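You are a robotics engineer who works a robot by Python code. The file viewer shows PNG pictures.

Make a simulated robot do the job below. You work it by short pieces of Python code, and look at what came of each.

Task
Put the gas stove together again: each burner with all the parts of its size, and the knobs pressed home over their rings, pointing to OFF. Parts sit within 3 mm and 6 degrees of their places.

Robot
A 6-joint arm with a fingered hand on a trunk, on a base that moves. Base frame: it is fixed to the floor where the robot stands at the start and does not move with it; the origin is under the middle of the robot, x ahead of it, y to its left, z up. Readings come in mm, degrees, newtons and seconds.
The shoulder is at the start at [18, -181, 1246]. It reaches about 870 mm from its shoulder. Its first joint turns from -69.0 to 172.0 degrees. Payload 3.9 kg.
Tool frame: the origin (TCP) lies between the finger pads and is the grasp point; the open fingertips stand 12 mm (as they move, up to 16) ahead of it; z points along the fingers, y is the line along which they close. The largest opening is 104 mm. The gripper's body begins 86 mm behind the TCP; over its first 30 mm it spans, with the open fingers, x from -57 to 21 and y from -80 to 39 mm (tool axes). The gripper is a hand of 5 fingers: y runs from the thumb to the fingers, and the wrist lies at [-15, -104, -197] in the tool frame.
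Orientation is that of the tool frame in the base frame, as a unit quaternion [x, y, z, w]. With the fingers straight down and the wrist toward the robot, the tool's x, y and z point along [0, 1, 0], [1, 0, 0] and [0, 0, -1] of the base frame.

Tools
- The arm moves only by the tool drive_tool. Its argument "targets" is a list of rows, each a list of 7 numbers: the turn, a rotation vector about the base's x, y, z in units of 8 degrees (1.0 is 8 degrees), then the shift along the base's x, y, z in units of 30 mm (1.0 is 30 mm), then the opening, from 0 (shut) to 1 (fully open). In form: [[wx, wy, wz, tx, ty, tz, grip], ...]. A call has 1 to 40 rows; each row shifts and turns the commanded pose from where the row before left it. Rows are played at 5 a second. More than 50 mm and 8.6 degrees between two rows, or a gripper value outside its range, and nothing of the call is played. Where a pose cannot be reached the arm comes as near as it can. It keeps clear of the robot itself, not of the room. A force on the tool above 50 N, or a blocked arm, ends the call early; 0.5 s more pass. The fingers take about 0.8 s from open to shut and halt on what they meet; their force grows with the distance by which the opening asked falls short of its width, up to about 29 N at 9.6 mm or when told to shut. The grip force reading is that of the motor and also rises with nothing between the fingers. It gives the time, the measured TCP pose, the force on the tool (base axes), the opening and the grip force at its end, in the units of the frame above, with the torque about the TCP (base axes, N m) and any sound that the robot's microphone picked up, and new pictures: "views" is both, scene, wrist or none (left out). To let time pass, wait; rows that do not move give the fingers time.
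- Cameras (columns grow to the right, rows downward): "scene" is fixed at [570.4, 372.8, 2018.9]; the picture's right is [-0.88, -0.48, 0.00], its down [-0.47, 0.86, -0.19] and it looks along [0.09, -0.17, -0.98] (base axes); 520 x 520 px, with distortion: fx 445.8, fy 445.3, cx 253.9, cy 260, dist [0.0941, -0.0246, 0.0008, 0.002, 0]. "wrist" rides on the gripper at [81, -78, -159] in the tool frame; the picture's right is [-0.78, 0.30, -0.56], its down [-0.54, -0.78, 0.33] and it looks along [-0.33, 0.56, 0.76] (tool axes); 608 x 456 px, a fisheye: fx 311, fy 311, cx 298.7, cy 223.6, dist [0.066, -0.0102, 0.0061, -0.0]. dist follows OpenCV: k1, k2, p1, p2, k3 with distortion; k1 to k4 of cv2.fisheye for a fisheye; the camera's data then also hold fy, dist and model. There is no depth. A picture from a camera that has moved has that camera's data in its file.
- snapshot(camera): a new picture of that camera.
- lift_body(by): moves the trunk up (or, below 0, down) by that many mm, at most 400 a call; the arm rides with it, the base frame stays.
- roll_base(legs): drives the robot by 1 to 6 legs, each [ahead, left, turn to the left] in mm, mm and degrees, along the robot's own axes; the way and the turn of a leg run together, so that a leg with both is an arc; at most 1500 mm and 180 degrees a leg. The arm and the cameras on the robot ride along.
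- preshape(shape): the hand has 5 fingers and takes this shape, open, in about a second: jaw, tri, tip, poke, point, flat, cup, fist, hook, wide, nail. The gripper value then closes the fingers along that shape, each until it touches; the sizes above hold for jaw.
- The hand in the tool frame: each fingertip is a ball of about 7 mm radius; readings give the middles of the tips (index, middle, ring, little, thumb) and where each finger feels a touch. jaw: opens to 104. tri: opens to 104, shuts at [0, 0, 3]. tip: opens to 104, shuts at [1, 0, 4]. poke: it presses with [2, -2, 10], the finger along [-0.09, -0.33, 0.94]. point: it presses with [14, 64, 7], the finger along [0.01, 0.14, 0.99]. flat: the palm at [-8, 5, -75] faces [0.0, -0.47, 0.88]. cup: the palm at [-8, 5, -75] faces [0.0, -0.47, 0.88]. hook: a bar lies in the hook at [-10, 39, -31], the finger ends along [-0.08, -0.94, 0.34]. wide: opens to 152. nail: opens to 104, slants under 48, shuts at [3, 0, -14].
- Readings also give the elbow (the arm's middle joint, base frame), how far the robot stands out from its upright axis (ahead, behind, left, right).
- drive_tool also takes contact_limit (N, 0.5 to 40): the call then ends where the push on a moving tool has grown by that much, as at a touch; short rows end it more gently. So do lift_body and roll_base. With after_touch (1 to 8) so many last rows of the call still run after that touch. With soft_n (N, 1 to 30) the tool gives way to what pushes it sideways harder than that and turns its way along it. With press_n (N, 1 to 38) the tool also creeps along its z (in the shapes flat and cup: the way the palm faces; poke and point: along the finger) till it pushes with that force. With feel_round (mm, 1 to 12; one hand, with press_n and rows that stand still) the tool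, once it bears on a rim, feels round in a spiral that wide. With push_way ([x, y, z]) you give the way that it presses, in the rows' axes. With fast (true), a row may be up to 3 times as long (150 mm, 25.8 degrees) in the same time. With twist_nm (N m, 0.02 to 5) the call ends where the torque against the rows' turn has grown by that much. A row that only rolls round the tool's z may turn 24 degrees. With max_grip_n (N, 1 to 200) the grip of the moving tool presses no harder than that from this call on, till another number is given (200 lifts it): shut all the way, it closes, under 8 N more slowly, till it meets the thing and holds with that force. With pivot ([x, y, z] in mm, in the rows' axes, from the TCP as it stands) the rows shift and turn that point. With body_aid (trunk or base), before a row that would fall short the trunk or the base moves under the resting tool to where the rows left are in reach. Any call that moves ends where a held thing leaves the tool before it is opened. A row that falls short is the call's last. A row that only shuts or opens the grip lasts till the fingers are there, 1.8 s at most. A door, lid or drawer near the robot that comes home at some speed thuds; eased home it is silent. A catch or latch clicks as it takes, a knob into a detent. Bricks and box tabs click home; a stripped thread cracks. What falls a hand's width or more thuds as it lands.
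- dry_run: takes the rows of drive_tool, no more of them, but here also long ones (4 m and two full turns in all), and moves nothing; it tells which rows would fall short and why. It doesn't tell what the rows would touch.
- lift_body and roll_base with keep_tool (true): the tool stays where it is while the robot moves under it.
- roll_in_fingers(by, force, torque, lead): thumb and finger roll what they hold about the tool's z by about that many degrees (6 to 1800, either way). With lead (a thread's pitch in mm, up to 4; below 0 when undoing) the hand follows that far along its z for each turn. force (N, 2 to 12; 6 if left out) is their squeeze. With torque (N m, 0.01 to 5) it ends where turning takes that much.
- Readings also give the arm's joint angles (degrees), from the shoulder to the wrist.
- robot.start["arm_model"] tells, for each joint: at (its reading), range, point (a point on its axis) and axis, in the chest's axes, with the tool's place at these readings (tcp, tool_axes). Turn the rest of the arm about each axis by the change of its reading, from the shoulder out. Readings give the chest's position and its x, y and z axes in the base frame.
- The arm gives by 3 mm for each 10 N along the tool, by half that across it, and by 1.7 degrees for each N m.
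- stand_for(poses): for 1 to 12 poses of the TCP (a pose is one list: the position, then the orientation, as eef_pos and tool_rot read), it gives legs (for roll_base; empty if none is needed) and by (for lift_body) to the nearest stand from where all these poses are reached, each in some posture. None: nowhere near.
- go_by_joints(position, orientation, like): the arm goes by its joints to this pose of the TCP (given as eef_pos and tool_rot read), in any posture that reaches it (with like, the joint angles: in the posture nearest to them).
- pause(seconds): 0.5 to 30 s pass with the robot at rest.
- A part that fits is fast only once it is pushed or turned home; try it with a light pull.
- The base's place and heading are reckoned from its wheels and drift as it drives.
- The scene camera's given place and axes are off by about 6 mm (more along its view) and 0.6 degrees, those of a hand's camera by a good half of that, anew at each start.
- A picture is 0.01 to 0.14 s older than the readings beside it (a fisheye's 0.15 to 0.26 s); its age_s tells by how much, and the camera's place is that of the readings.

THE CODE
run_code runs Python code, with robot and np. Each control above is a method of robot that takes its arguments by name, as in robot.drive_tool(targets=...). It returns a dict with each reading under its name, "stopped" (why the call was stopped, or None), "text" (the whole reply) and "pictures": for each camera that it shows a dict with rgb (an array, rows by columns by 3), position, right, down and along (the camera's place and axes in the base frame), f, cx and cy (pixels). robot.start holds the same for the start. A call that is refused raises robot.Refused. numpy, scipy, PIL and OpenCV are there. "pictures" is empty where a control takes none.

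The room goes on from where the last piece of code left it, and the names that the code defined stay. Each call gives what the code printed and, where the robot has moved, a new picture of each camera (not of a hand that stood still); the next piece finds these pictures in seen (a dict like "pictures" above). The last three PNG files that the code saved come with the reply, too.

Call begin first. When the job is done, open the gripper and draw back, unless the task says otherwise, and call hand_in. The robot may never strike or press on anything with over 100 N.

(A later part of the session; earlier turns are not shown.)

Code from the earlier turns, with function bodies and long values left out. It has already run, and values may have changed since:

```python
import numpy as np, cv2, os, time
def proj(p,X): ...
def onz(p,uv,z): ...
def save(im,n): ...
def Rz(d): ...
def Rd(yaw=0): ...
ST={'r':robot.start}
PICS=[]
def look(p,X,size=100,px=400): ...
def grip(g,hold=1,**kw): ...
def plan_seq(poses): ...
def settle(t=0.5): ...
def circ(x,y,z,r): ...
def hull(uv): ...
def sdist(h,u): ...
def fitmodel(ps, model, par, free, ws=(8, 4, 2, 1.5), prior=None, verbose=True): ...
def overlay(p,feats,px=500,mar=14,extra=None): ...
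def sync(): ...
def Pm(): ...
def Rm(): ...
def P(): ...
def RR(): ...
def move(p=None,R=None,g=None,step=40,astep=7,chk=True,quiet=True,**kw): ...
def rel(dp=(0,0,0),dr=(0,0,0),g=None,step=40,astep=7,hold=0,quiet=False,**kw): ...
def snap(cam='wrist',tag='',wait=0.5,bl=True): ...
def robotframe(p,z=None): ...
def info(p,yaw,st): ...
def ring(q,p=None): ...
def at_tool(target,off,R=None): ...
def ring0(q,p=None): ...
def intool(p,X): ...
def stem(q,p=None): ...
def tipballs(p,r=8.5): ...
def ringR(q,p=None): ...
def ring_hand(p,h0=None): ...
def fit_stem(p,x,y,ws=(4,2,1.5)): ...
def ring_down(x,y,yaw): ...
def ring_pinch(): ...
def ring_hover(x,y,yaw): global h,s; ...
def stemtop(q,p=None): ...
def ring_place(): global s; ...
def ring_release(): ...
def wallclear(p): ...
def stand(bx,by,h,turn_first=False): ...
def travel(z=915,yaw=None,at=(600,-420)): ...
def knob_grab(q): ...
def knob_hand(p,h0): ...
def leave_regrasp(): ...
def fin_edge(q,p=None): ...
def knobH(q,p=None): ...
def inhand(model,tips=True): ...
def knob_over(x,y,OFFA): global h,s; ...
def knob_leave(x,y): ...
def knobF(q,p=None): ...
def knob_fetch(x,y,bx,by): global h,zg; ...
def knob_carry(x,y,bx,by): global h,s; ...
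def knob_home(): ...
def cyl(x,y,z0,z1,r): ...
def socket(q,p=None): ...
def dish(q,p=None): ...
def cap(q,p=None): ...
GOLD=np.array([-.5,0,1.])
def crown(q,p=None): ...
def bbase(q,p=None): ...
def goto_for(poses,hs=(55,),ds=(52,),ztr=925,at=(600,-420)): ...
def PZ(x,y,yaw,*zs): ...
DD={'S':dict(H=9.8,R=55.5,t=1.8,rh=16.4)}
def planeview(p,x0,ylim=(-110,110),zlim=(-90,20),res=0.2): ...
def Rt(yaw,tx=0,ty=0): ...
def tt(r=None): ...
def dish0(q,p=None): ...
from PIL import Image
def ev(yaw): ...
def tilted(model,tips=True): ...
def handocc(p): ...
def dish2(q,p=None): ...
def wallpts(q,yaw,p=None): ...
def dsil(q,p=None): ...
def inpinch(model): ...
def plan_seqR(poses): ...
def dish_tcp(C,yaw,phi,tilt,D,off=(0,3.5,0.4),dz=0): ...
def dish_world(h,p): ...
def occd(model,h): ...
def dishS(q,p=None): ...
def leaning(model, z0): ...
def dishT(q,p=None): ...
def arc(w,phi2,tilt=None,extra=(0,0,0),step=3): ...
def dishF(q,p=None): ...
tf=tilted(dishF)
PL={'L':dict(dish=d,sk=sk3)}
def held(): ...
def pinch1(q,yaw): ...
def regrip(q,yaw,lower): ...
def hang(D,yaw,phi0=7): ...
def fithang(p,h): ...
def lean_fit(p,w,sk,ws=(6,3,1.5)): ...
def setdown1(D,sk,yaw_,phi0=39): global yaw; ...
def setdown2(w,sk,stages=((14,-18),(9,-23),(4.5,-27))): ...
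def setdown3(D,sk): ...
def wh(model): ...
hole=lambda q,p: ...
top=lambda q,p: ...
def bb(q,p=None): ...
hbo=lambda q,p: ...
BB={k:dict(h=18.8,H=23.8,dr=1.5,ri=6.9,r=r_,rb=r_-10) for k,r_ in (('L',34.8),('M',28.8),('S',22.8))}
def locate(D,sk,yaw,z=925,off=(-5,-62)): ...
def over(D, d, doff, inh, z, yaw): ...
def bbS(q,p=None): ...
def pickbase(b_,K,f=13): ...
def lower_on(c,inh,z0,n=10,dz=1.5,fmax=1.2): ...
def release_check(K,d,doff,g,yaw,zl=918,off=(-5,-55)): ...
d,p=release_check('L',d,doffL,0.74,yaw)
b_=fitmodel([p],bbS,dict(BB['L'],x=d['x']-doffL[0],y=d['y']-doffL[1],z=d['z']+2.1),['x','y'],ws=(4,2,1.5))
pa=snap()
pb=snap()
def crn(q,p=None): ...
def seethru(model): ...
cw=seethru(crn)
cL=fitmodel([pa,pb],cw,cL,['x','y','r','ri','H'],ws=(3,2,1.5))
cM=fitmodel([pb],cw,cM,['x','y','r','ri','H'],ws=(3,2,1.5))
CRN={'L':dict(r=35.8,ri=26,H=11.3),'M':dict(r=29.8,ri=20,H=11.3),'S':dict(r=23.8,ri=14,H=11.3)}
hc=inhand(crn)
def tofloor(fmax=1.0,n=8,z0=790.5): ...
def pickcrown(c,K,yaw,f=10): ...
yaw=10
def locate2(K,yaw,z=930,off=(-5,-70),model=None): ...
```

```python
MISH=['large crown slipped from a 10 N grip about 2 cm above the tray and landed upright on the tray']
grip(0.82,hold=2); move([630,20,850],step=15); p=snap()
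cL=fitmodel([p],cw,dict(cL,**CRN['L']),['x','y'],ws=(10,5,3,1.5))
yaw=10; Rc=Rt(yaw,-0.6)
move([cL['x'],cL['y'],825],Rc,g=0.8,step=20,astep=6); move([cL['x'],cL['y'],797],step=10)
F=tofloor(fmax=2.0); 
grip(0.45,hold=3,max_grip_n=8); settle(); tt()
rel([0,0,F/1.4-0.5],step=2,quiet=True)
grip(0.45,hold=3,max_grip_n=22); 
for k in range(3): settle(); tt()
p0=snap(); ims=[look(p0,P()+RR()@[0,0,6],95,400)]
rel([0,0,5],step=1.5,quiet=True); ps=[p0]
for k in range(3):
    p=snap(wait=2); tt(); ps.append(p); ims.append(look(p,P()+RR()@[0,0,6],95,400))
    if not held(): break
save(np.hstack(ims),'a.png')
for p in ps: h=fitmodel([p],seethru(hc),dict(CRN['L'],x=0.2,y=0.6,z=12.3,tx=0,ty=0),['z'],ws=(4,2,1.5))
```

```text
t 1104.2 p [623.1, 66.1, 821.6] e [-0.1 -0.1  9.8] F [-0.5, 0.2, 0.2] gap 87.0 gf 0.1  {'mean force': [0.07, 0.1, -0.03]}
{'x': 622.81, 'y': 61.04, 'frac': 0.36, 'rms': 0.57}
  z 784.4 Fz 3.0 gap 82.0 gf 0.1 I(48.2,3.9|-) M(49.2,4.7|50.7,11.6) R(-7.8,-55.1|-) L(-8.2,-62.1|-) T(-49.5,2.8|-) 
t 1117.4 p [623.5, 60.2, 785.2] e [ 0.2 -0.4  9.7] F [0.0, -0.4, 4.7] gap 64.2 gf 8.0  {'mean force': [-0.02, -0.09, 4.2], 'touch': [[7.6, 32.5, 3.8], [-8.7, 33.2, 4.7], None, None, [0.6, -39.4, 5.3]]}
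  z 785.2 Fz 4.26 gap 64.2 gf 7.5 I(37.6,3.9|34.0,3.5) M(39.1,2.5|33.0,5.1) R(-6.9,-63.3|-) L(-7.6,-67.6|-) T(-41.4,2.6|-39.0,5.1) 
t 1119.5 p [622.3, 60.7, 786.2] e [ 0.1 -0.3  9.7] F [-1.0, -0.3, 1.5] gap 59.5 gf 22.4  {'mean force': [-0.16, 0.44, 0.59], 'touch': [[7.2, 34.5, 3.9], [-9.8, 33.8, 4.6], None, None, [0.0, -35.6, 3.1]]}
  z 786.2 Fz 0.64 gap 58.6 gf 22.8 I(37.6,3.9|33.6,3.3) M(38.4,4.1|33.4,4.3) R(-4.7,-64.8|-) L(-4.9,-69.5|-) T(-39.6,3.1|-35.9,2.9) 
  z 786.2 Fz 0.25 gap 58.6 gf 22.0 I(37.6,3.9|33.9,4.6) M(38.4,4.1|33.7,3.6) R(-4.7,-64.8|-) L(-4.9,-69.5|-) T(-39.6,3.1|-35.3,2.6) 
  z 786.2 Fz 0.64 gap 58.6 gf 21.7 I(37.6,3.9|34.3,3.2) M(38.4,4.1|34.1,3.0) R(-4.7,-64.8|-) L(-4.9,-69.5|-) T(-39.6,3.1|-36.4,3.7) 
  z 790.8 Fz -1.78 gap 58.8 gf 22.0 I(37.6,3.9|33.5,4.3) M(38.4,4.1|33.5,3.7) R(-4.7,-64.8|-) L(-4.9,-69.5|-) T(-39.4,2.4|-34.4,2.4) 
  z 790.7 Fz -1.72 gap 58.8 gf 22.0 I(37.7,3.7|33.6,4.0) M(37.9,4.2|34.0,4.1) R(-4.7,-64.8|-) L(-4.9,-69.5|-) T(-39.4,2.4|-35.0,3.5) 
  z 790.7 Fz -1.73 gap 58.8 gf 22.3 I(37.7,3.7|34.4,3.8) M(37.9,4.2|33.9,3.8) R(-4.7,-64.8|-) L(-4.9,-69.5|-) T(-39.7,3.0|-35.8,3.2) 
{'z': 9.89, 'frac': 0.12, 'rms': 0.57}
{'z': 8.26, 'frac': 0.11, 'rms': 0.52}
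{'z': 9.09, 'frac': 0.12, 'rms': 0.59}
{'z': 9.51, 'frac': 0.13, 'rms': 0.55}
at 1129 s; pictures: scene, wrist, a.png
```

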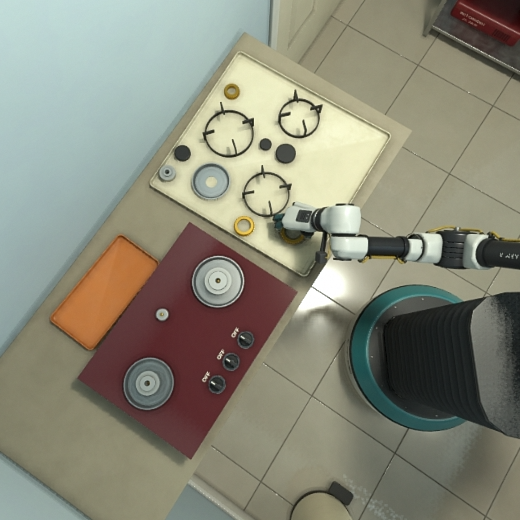

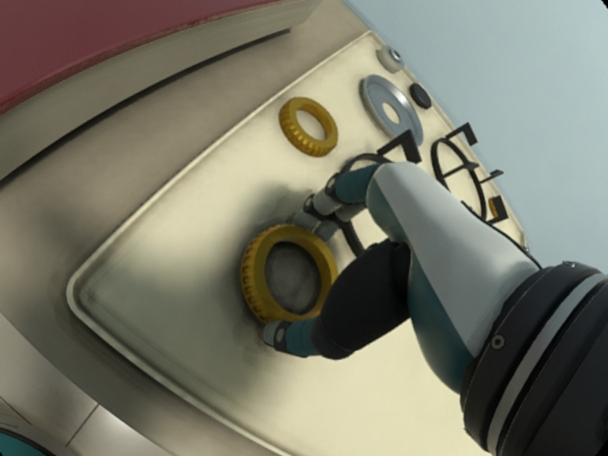

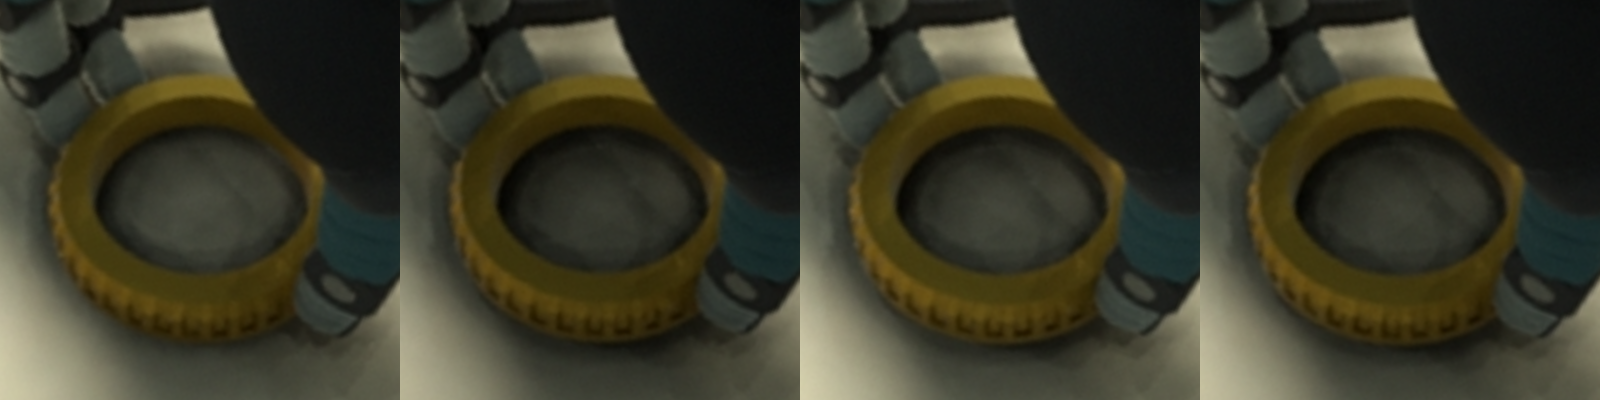

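```python
def shift_px(pa,pb,box=(238,222,335,325),fn=lambda a:a[...,0]-a[...,2]):
    x0,y0,x1,y1=box
    A=fn(pa['rgb'].astype(np.float32))[y0:y1,x0:x1]; B=fn(pb['rgb'].astype(np.float32))[y0:y1,x0:x1]
    W=np.eye(2,3,dtype=np.float32)
    try: cc,W=cv2.findTransformECC(A,B,W,cv2.MOTION_TRANSLATION,(3,60,1e-5),None,3)
    except Exception as e: return None
    return W[:,2].round(2),round(cc,3)
print([shift_px(ps[0],p) for p in ps[1:]])
for k in range(2):
    rel([0,0,12],step=12,quiet=True); rel([0,0,-12],step=12,quiet=True)
    rel([0,-15,0],step=15,quiet=True); rel([0,15,0],step=15,quiet=True)
    p=snap(); tt(); print(shift_px(ps[0],p))
```

```text
[(array([0.35, 0.37], dtype=float32), 0.994), (array([-0.11,  0.31], dtype=float32), 0.996), (array([-0.64,  0.  ], dtype=float32), 0.997)]
  z 789.2 Fz -1.81 gap 58.8 gf 22.2 I(37.7,3.7|34.3,4.0) M(37.9,4.2|33.9,4.5) R(-4.7,-64.8|-) L(-4.9,-69.5|-) T(-39.7,3.0|-36.1,3.1) 
(array([-0.58,  0.08], dtype=float32), 0.996)
  z 790.5 Fz -1.72 gap 58.2 gf 21.9 I(37.9,4.1|33.3,3.3) M(37.9,4.2|34.2,3.8) R(-4.7,-64.8|-) L(-4.9,-69.5|-) T(-39.8,2.9|-37.1,2.8) 
(array([-0.86, -0.11], dtype=float32), 0.996)
at 1135 s; pictures: scene, wrist
```

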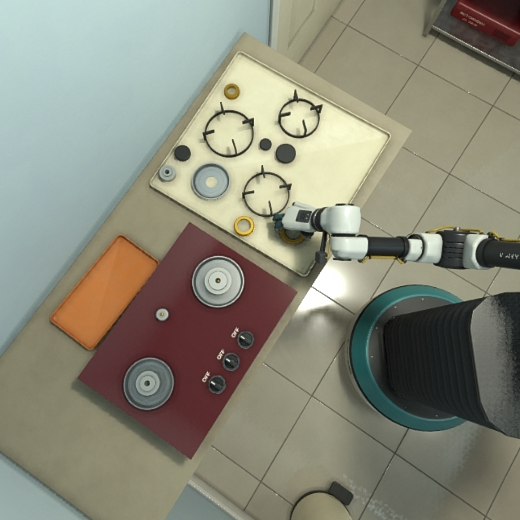

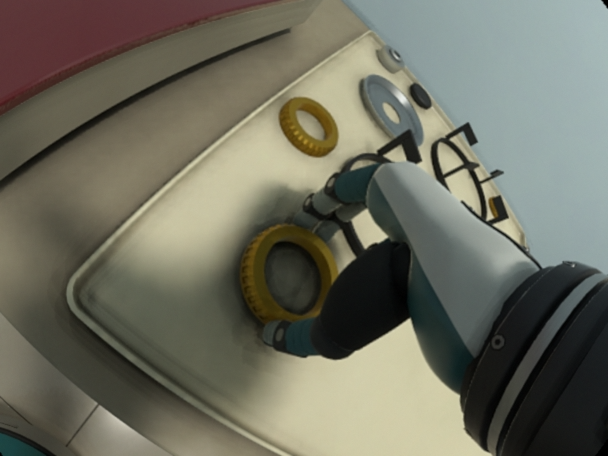

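```python
print(GOLD)
def crn(q,p=None):
    x,y,z=q['x'],q['y'],q['z']; G_=np.array([1.,0,-1])
    return [dict(c=[np.vstack([circ(x,y,z,q['r']-q.get('e0',0.7)),circ(x,y,z+q['H']*0.3,q['r']),circ(x,y,z+q['H']*0.6,q['r']),circ(x,y,z+q['H'],q['r']-q.get('e1',1.6))])],pol=-G_,thr=3),
            dict(c=[circ(x,y,z+q['H'],q['ri'])],pol=G_,thr=3),dict(c=[circ(x,y,z,q['ri'])],pol=G_,thr=3)]
cw=seethru(crn); hc=inhand(crn)
c2=fitmodel([pa,pb],cw,dict(x=618,y=68,z=774.3,r=35.5,ri=25.8,H=11.5,e0=0.7,e1=1.6),['x','y','r','ri','H','e1','e0'],ws=(3,2,1.5))
p=PICS[-1]
h0=fitmodel([ps[0]],seethru(hc),dict(c2,x=0,y=0,z=12,tx=0,ty=0),['x','y'],ws=(4,2,1.5))
h0b=fitmodel([ps[0]],seethru(hc),h0,['x','y','r','ri','H'],ws=(2,1.5))
h=fitmodel([p],seethru(hc),h0b,['x','y'],ws=(4,2,1.5))
save(np.hstack([overlay(pb,crn(c2),px=500),overlay(ps[0],hc(h0b,ps[0]),px=500),overlay(p,hc(h,p),px=500)]),'a.png')
```

```text
[-0.5  0.   1. ]
{'x': 618.48, 'y': 68.08, 'r': 34.52, 'ri': 26.84, 'H': 14.91, 'e1': 3.01, 'e0': -0.93, 'frac': 0.46, 'rms': 0.44}
{'x': -1.09, 'y': 0.72, 'frac': 0.31, 'rms': 0.41}
{'x': -1.86, 'y': 1.27, 'r': 35.45, 'ri': 26.23, 'H': 12.21, 'frac': 0.35, 'rms': 0.29}
{'x': -1.28, 'y': 0.9, 'frac': 0.34, 'rms': 0.33}
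at 1135 s; pictures: a.png
```

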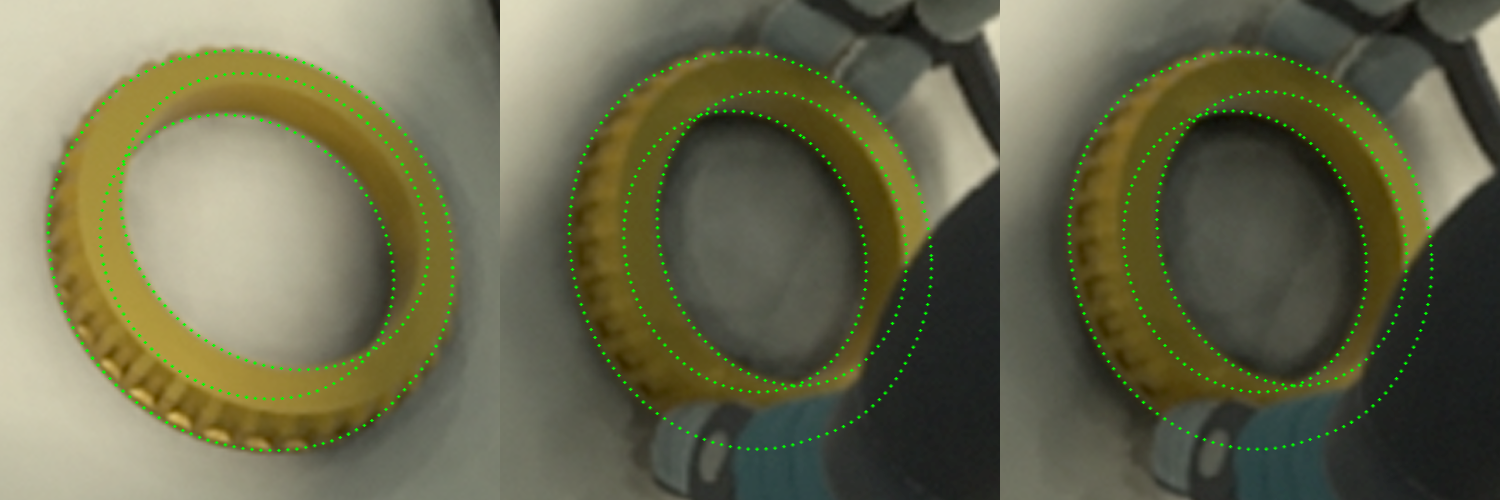

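```python
pref=PICS[-1]; hC=h
move([630,60,850],step=8); tt(); move([640,60,900],step=10); move(robotframe([660,-350,930]),Rt(27,-0.6),step=15,astep=4); p=snap(); tt(); print(shift_px(pref,p)); assert held()
stand(20,70,45,True); tt(); assert held()
yaw=35
d,p=locate2('L',yaw,z=925); print(shift_px(pref,p))
b_=fitmodel([p],bbS,dict(BB['L'],x=d['x']-1.2,y=d['y']-0.5,z=d['z']+2.1),['x','y'],ws=(3,2,1.5))
do=np.array([d['x']-b_['x'],d['y']-b_['y']]); do0=np.array([PL['L']['dish']['x']-PL['L']['base']['x'],PL['L']['dish']['y']-PL['L']['base']['y']]); print(do,do0)
h=fitmodel([p],seethru(hc),hC,['x','y'],ws=(3,2,1.5))
save(np.hstack([overlay(p,tf(d,p)+bbS(b_),px=600,mar=15),overlay(p,hc(h,p),px=600)]),'a.png')
```

```text
z 850.7 Fz -0.9 gap 58.1 gf 22.1 I(37.5,4.3|32.8,3.6) M(37.9,4.2|34.1,3.9) R(-4.7,-64.8|-) L(-4.9,-69.5|-) T(-39.8,2.9|-35.5,2.5) 
  z 929.9 Fz -1.72 gap 58.5 gf 21.7 I(37.9,4.0|33.8,4.5) M(37.9,4.2|34.1,4.2) R(-4.7,-64.8|-) L(-4.9,-69.5|-) T(-39.8,2.9|-35.7,2.7) 
(array([-0.6 , -0.56], dtype=float32), 0.422)
base [17.7 68.6 44.9] t 1144.0 p [735.7, 288.5, 930.1] e [-0.2 -1.  40.2] F [-0.2, 0.5, -1.8] gap 58.3 gf 22.4  {'touch': [[6.4, 33.8, 4.0], [-9.1, 34.8, 3.1], None, None, [-1.2, -36.2, 3.0]]}
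  z 930.4 Fz -1.96 gap 58.3 gf 21.9 I(37.9,4.0|33.8,4.4) M(37.9,4.2|34.2,4.0) R(-4.7,-64.8|-) L(-4.9,-69.5|-) T(-40.6,3.0|-36.0,3.0) 
{'x': 725.11, 'y': 297.57, 'z': 849.15, 'frac': 0.89, 'rms': 0.14}
(array([1.15, 1.17], dtype=float32), 0.789)
{'x': 723.74, 'y': 297.17, 'frac': 0.73, 'rms': 0.49}
[1.37 0.41] [1.25 0.54]
{'x': -2.33, 'y': 0.98, 'frac': 0.33, 'rms': 0.4}
at 1146 s; pictures: scene, wrist, a.png
```

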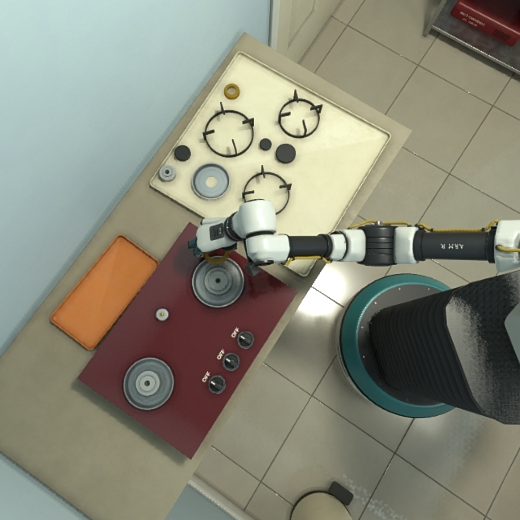

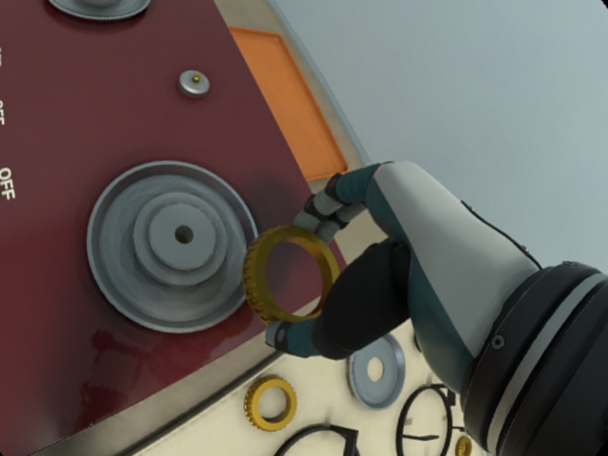

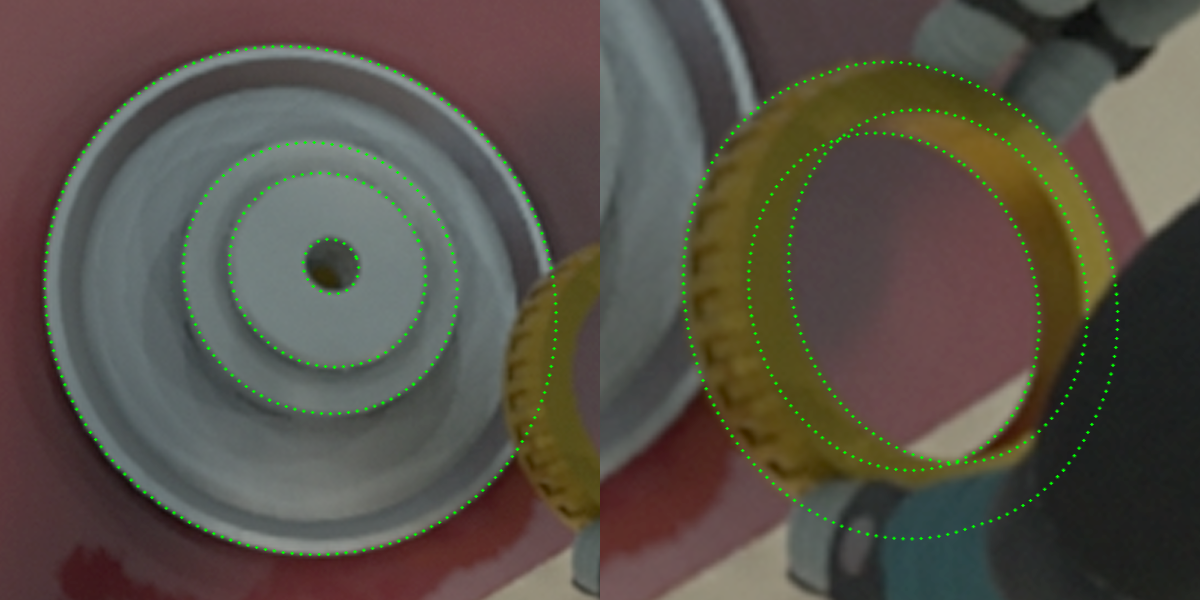

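```python
def crown_over(K,d,b_,h,yaw,tl=-0.6):
    R=Rt(yaw,tl)
    move(at_tool([b_['x'],b_['y'],890],[h['x'],h['y'],12],R),R,step=12)
    for k in range(2):
        move(at_tool([b_['x'],b_['y'],879],[h['x'],h['y'],12],R),R,step=4); p=snap()
        h=fitmodel([p],seethru(hc),h,['x','y'],ws=(3,2,1.5))
        b_=fitmodel([p],lambda q,p:bbS(q)[:1],b_,['x','y'],ws=(3,2,1.5))
        d=fitmodel([p],tf,d,['x','y','z'],ws=(3,1.5))
        e_=np.array([b_['x'],b_['y'],0])-(P()+RR()@[h['x'],h['y'],12]); print('off',e_[:2].round(2))
        if np.hypot(*e_[:2])<0.7: break
    save(overlay(p,hc(h,p)+bbS(b_),px=700,mar=25),'a.png')
    return d,b_,h
d,b_,h=crown_over('L',d,b_,h,yaw)
lower_on([b_['x'],b_['y']],(h['x'],h['y']),889,n=9)
p=snap(); save(look(p,P()+[0,0,-12],120,700),'b.png')
```

```text
{'x': -1.81, 'y': 0.84, 'frac': 0.37, 'rms': 0.24}
{'x': 724.95, 'y': 297.53, 'frac': 0.85, 'rms': 0.23}
{'x': 725.73, 'y': 297.78, 'z': 849.23, 'frac': 0.68, 'rms': 0.14}
off [2.07 0.18]
{'x': -1.75, 'y': 0.84, 'frac': 0.37, 'rms': 0.31}
{'x': 724.7, 'y': 297.85, 'frac': 0.82, 'rms': 0.23}
{'x': 725.82, 'y': 298.0, 'z': 848.65, 'frac': 0.67, 'rms': 0.2}
off [0.2  0.01]
[723.  298.8 887.5] [722.5 299.3 887.8] [0.13, -0.12, -1.91]
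[723.  298.8 886. ] [723.4 298.7 887. ] [0.18, 0.14, -2.29]
[723.  298.8 884.5] [723.4 296.9 885.5] [0.18, 0.02, -1.92]
[723.  298.8 883. ] [725.2 298.1 884.6] [-0.12, -0.22, -1.55]
[723.  298.8 881.5] [722.9 299.9 881. ] [0.26, -0.11, -0.86]
[723.  298.8 880. ] [723.  298.7 881.9] [-0.05, -0.87, 1.79]
  z 881.9 Fz 1.79 gap 58.7 gf 21.8 I(36.7,4.8|32.6,4.4) M(37.9,4.2|34.9,3.9) R(-4.7,-64.8|-) L(-4.9,-69.5|-) T(-38.8,2.9|-35.7,3.5)
at 1158 s; pictures: scene, wrist, a.png, b.png
```

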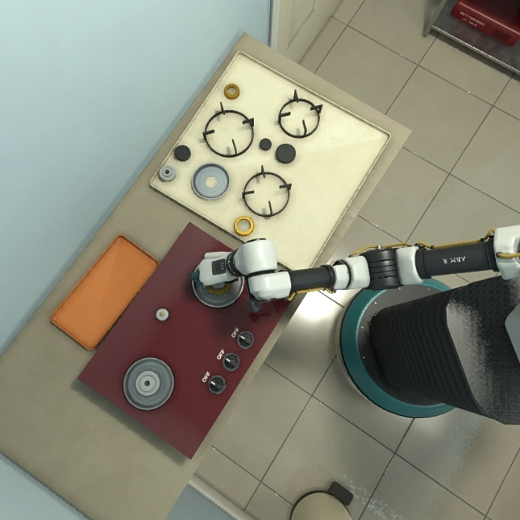

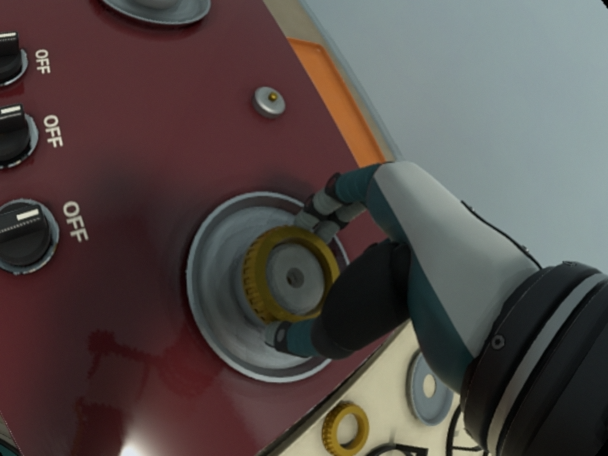

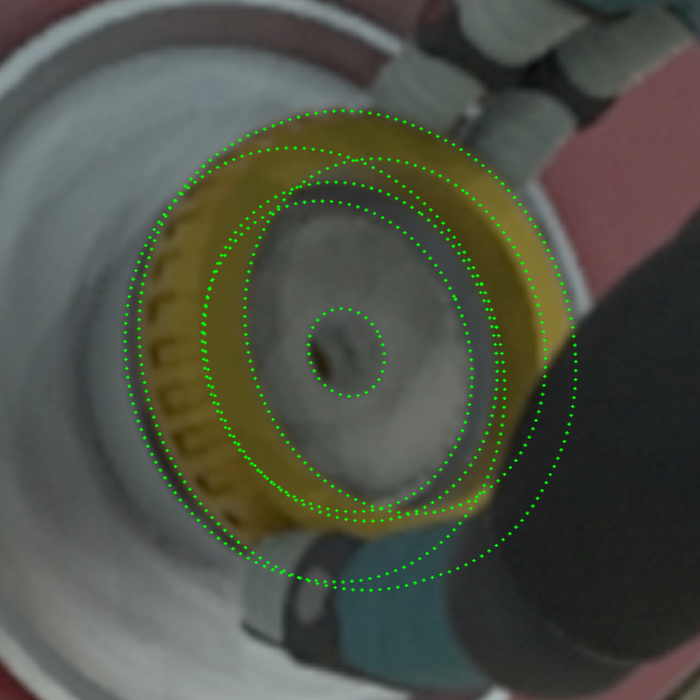

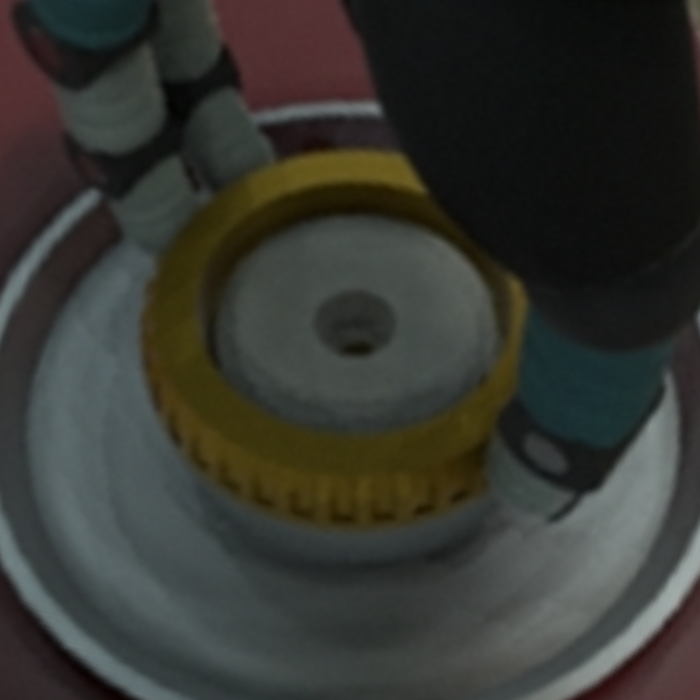

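```python
doL=np.array([1.2,0.4])
d,p=release_check('L',d,doL,0.78,yaw,zl=925)
c_=fitmodel([p],cw,dict(h,x=d['x']-1.2,y=d['y']-0.4,z=d['z']+20.9),['x','y'],ws=(3,2,1.5))
b_=fitmodel([p],lambda q,p:bbS(q)[:1],dict(b_,z=d['z']+2.1),['x','y'],ws=(3,2,1.5))
PL['L'].update(dish=d,base=b_,crown=c_)
save(np.hstack([overlay(p,tf(d,p)+crn(c_)+bbS(b_)[:1],px=750,mar=15),look(p,[d['x'],d['y'],870],150,750)]),'a.png')
for y_ in (-10,0,10):
  for st in ([18,68,45,52],[50,120,35,52],[60,150,30,52]):
    print(y_,st,[info([x,y,z],y_,st) for x,y,z in ((755,115,786),(755,115,860))])
```

```text
z 882.1 Fz 0.88 gap 58.7 gf 21.6 I(36.7,4.8|33.3,3.7) M(37.9,4.2|34.5,3.7) R(-4.7,-64.8|-) L(-4.9,-69.5|-) T(-40.3,3.3|-35.9,2.6) 
t 1160.4 p [723.6, 298.6, 880.5] e [ 0.1 -0.6 34.8] F [0.2, 0.7, -0.1] gap 82.2 gf 0.1  {'mean force': [-0.18, 0.02, 0.54]}
  z 880.5 Fz 0.54 gap 82.2 gf 0.1 I(48.2,4.5|-) M(48.3,4.5|-) R(-7.3,-56.2|-) L(-7.4,-64.3|-) T(-49.2,2.4|-) 
{'x': 725.08, 'y': 297.8, 'z': 848.6, 'frac': 1.0, 'rms': 0.11}
{'x': 724.87, 'y': 297.78, 'frac': 0.51, 'rms': 0.41}
{'x': 724.47, 'y': 297.72, 'frac': 1.0, 'rms': 0.18}
-10 [18, 68, 45, 52] [((40, 111), [373, -14, 934]), ((29, 113), [391, -15, 949])]
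-10 [50, 120, 35, 52] [((37, 125), [364, 17, 919]), ((28, 127), [383, 20, 934])]
-10 [60, 150, 30, 52] [((34, 128), [358, 38, 917]), ((29, 131), [378, 41, 931])]
0 [18, 68, 45, 52] [((44, 114), [374, -32, 933]), ((32, 112), [392, -35, 949])]
0 [50, 120, 35, 52] [((40, 127), [364, 1, 918]), ((30, 126), [384, 1, 933])]
0 [60, 150, 30, 52] [((36, 131), [358, 22, 915]), ((31, 130), [378, 23, 930])]
10 [18, 68, 45, 52] [((46, 114), [376, -49, 936]), ((35, 109), [395, -55, 952])]
10 [50, 120, 35, 52] [((42, 128), [366, -16, 920]), ((33, 123), [386, -17, 935])]
10 [60, 150, 30, 52] [((39, 131), [360, 6, 917]), ((32, 128), [380, 5, 931])]
at 1164 s; pictures: scene, wrist, a.png
```

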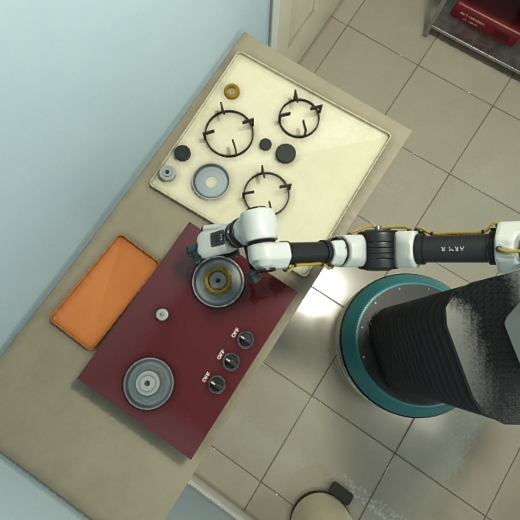

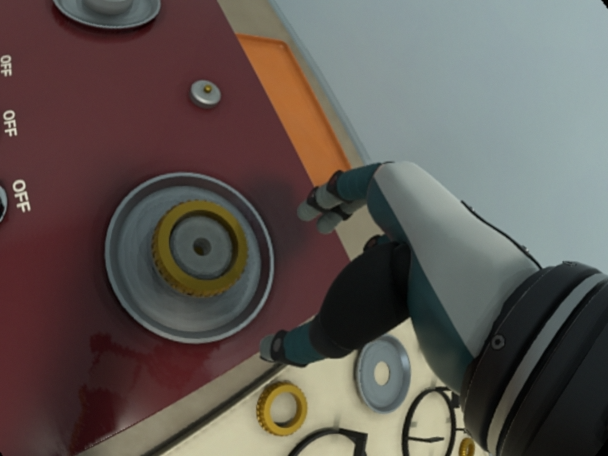

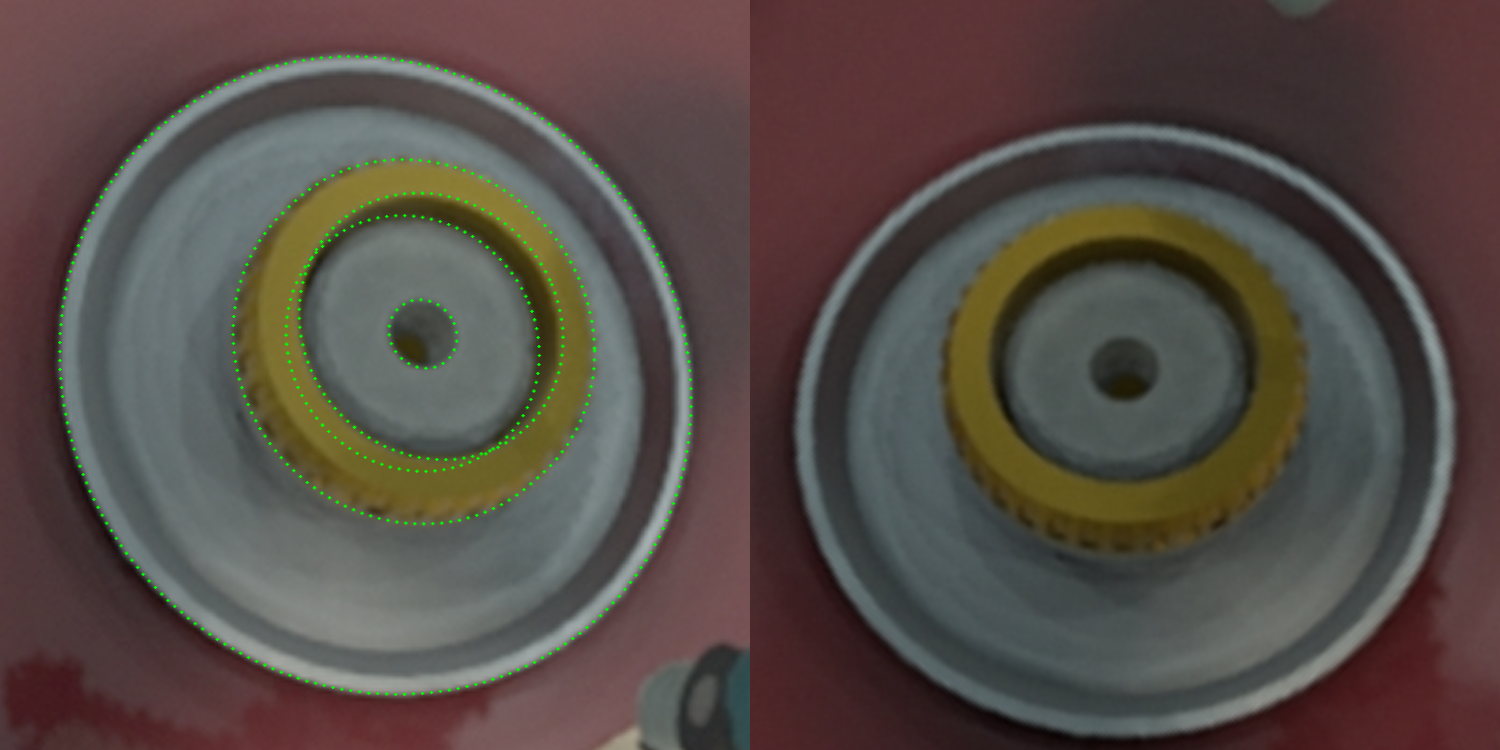

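```python
CRN={k:dict(r=r_,ri=r_-9.2,H=12.2,e0=-0.9,e1=3.0) for k,r_ in (('L',35.45),('M',29.45),('S',23.45))}
def pickcrown(c,K,yaw,f=22,tl=-0.6):
    g=(2*c['r']+12)/104; R=Rt(yaw,tl)
    move([c['x'],c['y'],830],R,g=g,step=20,astep=6); move([c['x'],c['y'],803],step=10); p=snap()
    c=fitmodel([p],cw,dict(c,**CRN[K]),['x','y'],ws=(5,3,1.5)); a=overlay(p,crn(c),px=500,mar=30)
    move([c['x'],c['y'],795],step=4)
    F=tofloor(fmax=1.5,z0=789); assert Pm()[2]<790
    gg=max(0,(2*c['r']-25)/104)
    grip(gg,hold=3,max_grip_n=8); settle(); tt()
    rel([0,0,max(0,ST['r']['mean force'][2]/1.4-1.0)],step=2,quiet=True)
    grip(gg,hold=3,max_grip_n=f); settle(); tt(); print(ST['r']['touch']); assert held()
    p0=snap(); h=fitmodel([p0],seethru(hc),dict(CRN[K],x=-0.5,y=0.5,z=12,tx=0,ty=0),['x','y'],ws=(4,2,1.5)); b=overlay(p0,hc(h,p0),px=500,mar=20)
    rel([0,0,6],step=1.5,quiet=True); p=snap(wait=1); tt(); print(shift_px(p0,p)); assert held()
    rel([0,0,10],step=10,quiet=True); rel([0,0,-10],step=10,quiet=True); p=snap(wait=1); tt(); print(shift_px(p0,p)); assert held()
    h=fitmodel([p],seethru(hc),h,['x','y'],ws=(3,2,1.5))
    save(np.hstack([a,b,overlay(p,hc(h,p),px=500,mar=20)]),'a.png'); return h
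yaw=-2
move([755,70,925],Rd(yaw),step=25,astep=6); move([755,70,860],step=20); p=snap()
cM=fitmodel([p],cw,dict(CRN['M'],x=755,y=115,z=774.3),['x','y'],ws=(12,6,3,1.5)); assert cM['frac']>0.3
hC=pickcrown(cM,'M',yaw)
```

```text
{'x': 754.82, 'y': 115.58, 'frac': 0.34, 'rms': 0.53}
{'x': 754.56, 'y': 115.48, 'frac': 0.5, 'rms': 0.32}
  z 786.0 Fz 1.92 gap 71.8 gf 0.0 I(42.0,4.5|-) M(41.6,3.6|-) R(-7.1,-54.9|-) L(-8.4,-61.8|-) T(-44.0,3.3|-48.8,10.9) 
t 1176.7 p [754.7, 115.6, 786.2] e [-0.2 -0.7 -1.8] F [-0.9, -0.4, 2.8] gap 52.4 gf 8.2  {'mean force': [-0.76, -0.26, 3.03], 'touch': [[7.1, 26.1, 4.0], [-8.1, 25.6, 3.6], None, None, [0.8, -35.0, 7.3]]}
  z 786.2 Fz 3.31 gap 52.2 gf 8.2 I(31.2,4.4|26.1,3.8) M(31.9,3.9|26.4,3.7) R(-5.3,-63.7|-) L(-5.8,-69.4|-) T(-37.4,2.1|-34.7,5.9) 
t 1178.5 p [755.5, 116.3, 785.7] e [-0.1 -0.9 -1.9] F [-0.2, 0.1, 1.1] gap 47.3 gf 22.1  {'mean force': [-0.61, 0.1, 1.28], 'touch': [[8.5, 25.6, 3.4], [-7.6, 26.1, 4.3], None, None, [-0.2, -30.9, 4.2]]}
  z 785.7 Fz 0.94 gap 47.1 gf 21.9 I(30.0,4.0|26.1,4.0) M(30.2,4.0|26.7,4.8) R(-4.0,-65.6|-) L(-5.2,-70.9|-) T(-36.4,3.1|-32.5,3.7) 
[[8.0, 26.1, 4.0], [-8.4, 26.7, 4.8], None, None, [0.1, -32.5, 3.7]]
{'x': -0.44, 'y': -0.83, 'frac': 0.37, 'rms': 0.35}
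  z 791.4 Fz -1.41 gap 46.7 gf 21.4 I(30.0,4.0|26.5,4.3) M(30.2,4.0|25.8,5.7) R(-4.0,-65.6|-) L(-5.2,-70.9|-) T(-36.4,3.1|-30.2,3.6) 
(array([-0.35,  0.25], dtype=float32), 0.993)
  z 792.0 Fz -1.52 gap 45.2 gf 22.4 I(30.0,4.0|24.9,4.9) M(30.6,4.5|25.6,5.2) R(-4.0,-65.6|-) L(-5.2,-70.9|-) T(-35.9,3.3|-30.9,4.0) 
(array([-0.71, -0.43], dtype=float32), 0.99)
{'x': 0.02, 'y': -1.17, 'frac': 0.33, 'rms': 0.44}
at 1184 s; pictures: scene, wrist, a.png
```

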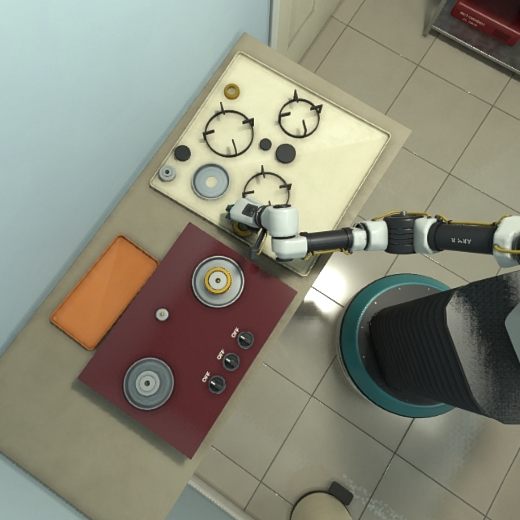

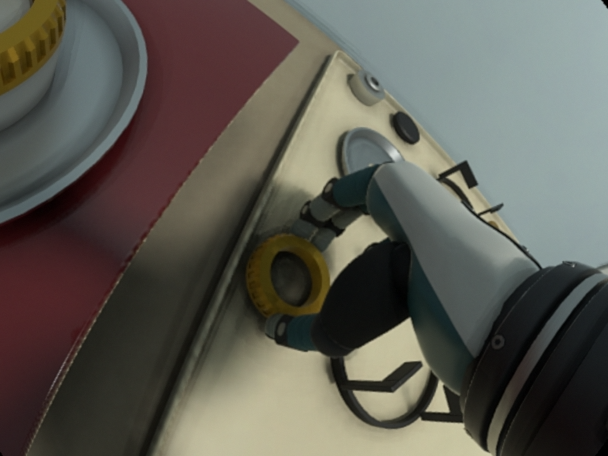

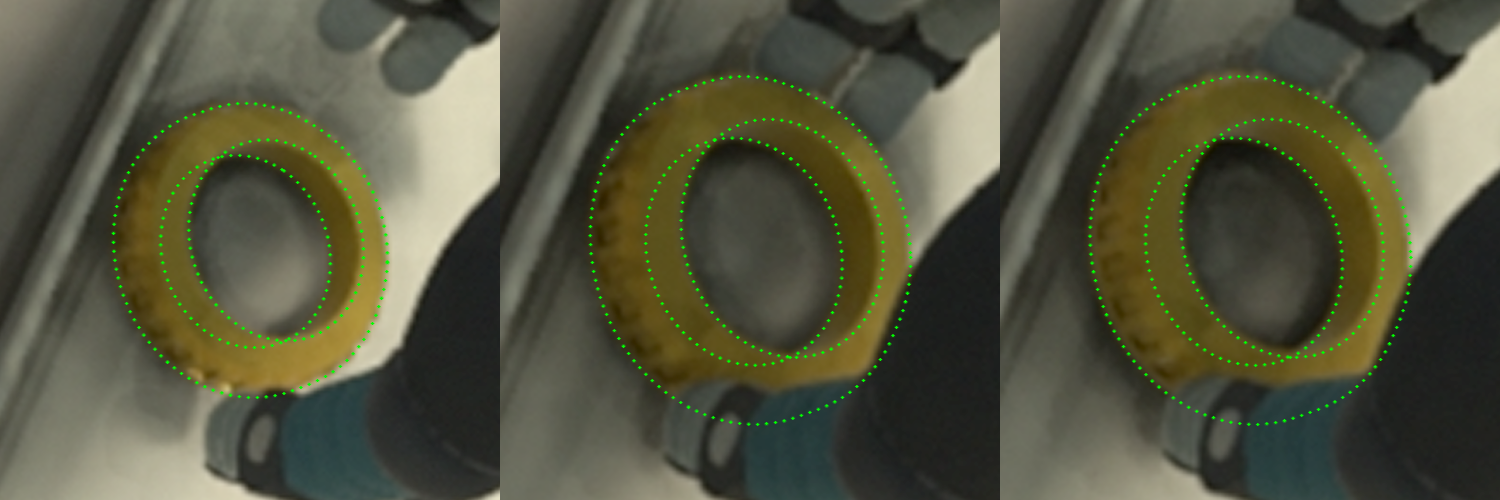

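```python
pref=PICS[-1]
for k in range(4):
    p=snap(wait=1.5); tt(); print(shift_px(pref,p,box=(244,230,325,318)))
h=fitmodel([p],seethru(hc),hC,['x','y','z'],ws=(3,2,1.5))
h0=fitmodel([pref],seethru(hc),hC,['x','y','z'],ws=(3,2,1.5))
save(np.hstack([look(q_,P()+RR()@[0,0,6],85,600) for q_ in (PICS[-7],p)]),'a.png')
```

```text
z 792.0 Fz -1.38 gap 44.9 gf 22.0 I(30.0,4.0|25.9,4.6) M(30.6,4.5|25.9,5.4) R(-4.0,-65.6|-) L(-5.2,-70.9|-) T(-35.9,2.6|-30.3,4.5) 
(array([0.15, 0.11], dtype=float32), 0.998)
  z 792.0 Fz -1.55 gap 45.2 gf 22.0 I(30.0,4.0|25.4,4.3) M(30.6,4.5|25.7,5.0) R(-4.0,-65.6|-) L(-5.2,-70.9|-) T(-36.3,2.4|-30.8,3.4) 
(array([0.59, 0.69], dtype=float32), 0.998)
  z 792.0 Fz -1.12 gap 45.2 gf 21.6 I(30.0,4.0|25.7,5.3) M(30.6,4.5|26.4,4.9) R(-4.0,-65.6|-) L(-5.2,-70.9|-) T(-36.3,2.4|-30.8,2.7) 
(array([0.31, 0.41], dtype=float32), 0.995)
  z 792.0 Fz -1.39 gap 45.2 gf 22.2 I(30.0,4.0|25.2,5.0) M(30.6,4.5|26.1,5.3) R(-4.0,-65.6|-) L(-5.2,-70.9|-) T(-36.3,2.4|-30.8,3.1) 
(array([0.32, 0.41], dtype=float32), 0.995)
{'x': -0.69, 'y': -0.5, 'z': 13.33, 'frac': 0.36, 'rms': 0.39}
{'x': -0.46, 'y': -0.45, 'z': 13.35, 'frac': 0.34, 'rms': 0.42}
at 1190 s; pictures: scene, wrist, a.png
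```

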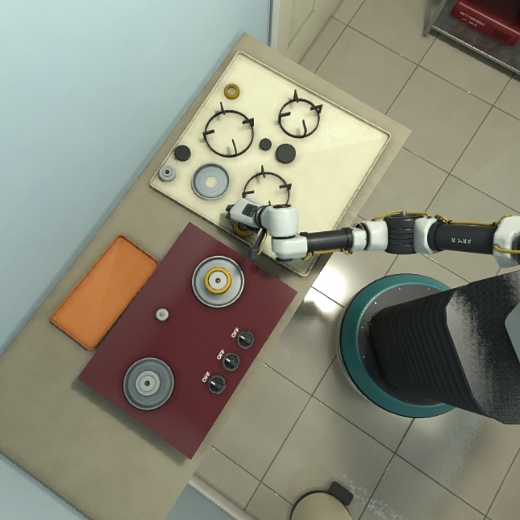

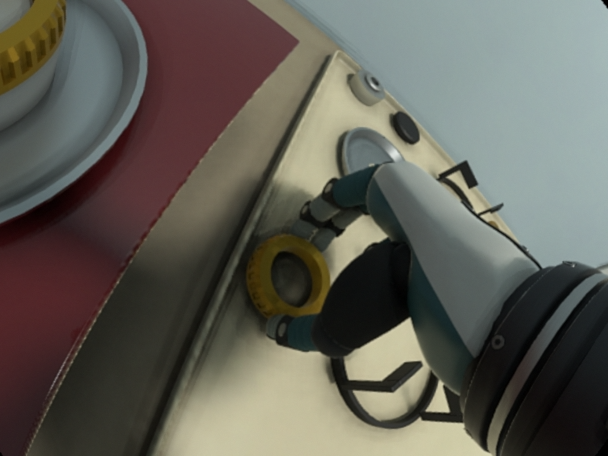

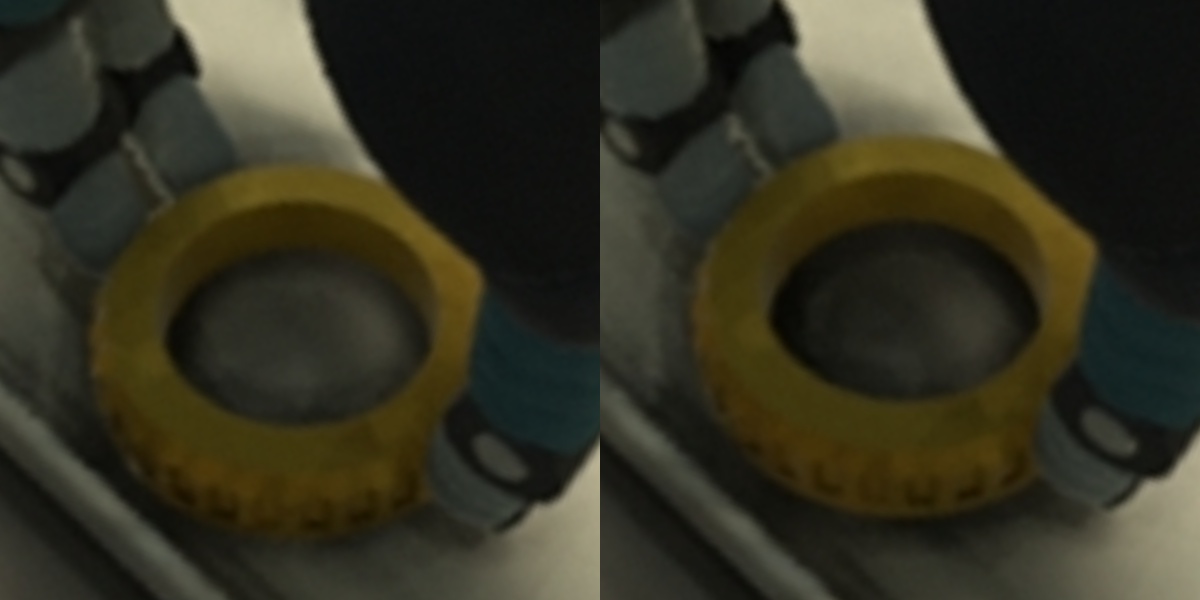

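```python
hC=dict(h,z=12.5,x=-0.3,y=-0.7)
move([755,110,850],step=8); tt(); move([750,105,930],step=12); move(robotframe([640,-440,930]),Rt(25,-0.6),step=15,astep=4); tt(); assert held()
stand(0,200,65,False); tt(); assert held()
yaw=45
d,p=locate2('M',yaw,z=925,off=(-5,-62))
b_=fitmodel([p],bbS,dict(BB['M'],x=d['x']+0.2,y=d['y']-1.2,z=d['z']+2.1),['x','y'],ws=(3,2,1.5))
h=fitmodel([p],seethru(hc),hC,['x','y'],ws=(3,2,1.5))
d,b_,h=crown_over('M',d,b_,h,yaw)
lower_on([b_['x'],b_['y']],(h['x'],h['y']),889,n=9)
p=snap(); save(look(p,P()+[0,0,-12],110,700),'b.png')
```

```text
z 849.5 Fz -0.2 gap 45.2 gf 22.0 I(30.0,4.0|26.1,4.9) M(30.6,4.5|26.6,5.4) R(-4.0,-65.6|-) L(-5.2,-70.9|-) T(-36.3,2.4|-31.6,3.1) 
t 1195.1 p [761.2, 141.3, 930.9] e [ 0.  -0.7  7.9] F [0.2, -0.1, -0.4] gap 30.3 gf 0.1 STOP:stopped in row 5: the held thing left the tool {'heard': 'thud'}
Traceback (most recent call last):
  File "code169", line 3, in <module>
    move([755,110,850],step=8); tt(); move([750,105,930],step=12); move(robotframe([640,-440,930]),Rt(25,-0.6),step=15,astep=4); tt(); assert held()
                                                                   ~~~~^^^^^^^^^^^^^^^^^^^^^^^^^^^^^^^^^^^^^^^^^^^^^^^^^^^^^^^^
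  File "code33", line 33, in move
    if r['stopped'] and 'contact_limit' not in kw: raise RuntimeError('stopped')
                                                   ^^^^^^^^^^^^^^^^^^^^^^^^^^^^^
RuntimeError: stopped
at 1195 s; pictures: scene, wrist
```

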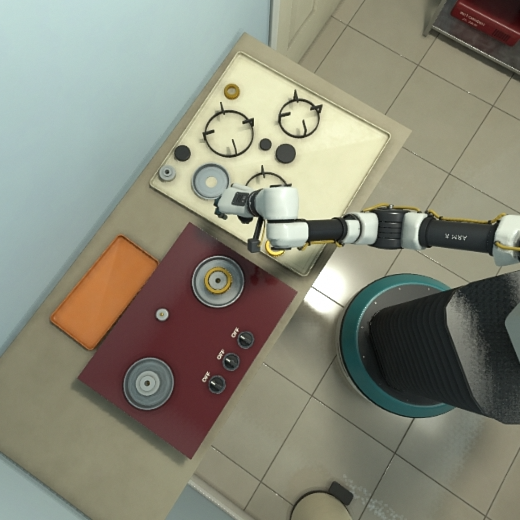

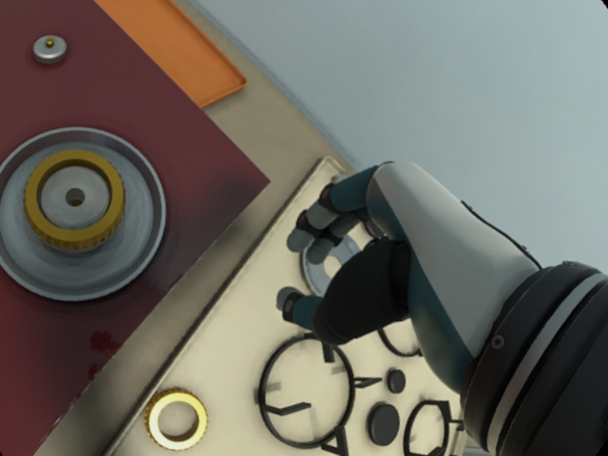

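```python
MISH.append('medium crown slipped out while being carried, fell ~14 cm onto the tray (thud)')
sync(); p=snap()
X=onz(p,np.array([[177,418]]),782) if True else None; print(X)
grip(0.72,hold=1)
print(plan_seq([([680,70,900],0),([660,70,850],0)]))
move([680,70,900],Rd(0),step=20,astep=6); move([660,70,850],step=15); pa=snap()
move([700,70,840],Rt(0,-12),step=15,astep=5); pb=snap()
c=np.ravel(X)[:3]
save(np.hstack([look(pa,c,90,750),look(pb,c,90,750)]),'a.png')
s=robot.snapshot(camera='scene'); Image.fromarray(s['pictures']['scene']['rgb']).crop((120,20,420,320)).resize((1050,1050),Image.LANCZOS).save('b.png')
```

```text
[[644.52 117.32 782.  ]]
t 1196.5 p [762.3, 142.3, 931.1] e [-0.1 -0.6  7.9] F [0.2, 0.4, 0.4] gap 75.9 gf 0.0  {'mean force': [-0.02, 0.19, -0.13]}
[680, 70, 900] 0 True (20, 68, 72) [ 15.  41.   0. 111.  14. -95.  51.]
[660, 70, 850] 0 True (23, 72, 89) [  9.  37.   0. 111.   9. -90.  52.]
True
at 1201 s; pictures: scene, wrist, a.png, b.png
```

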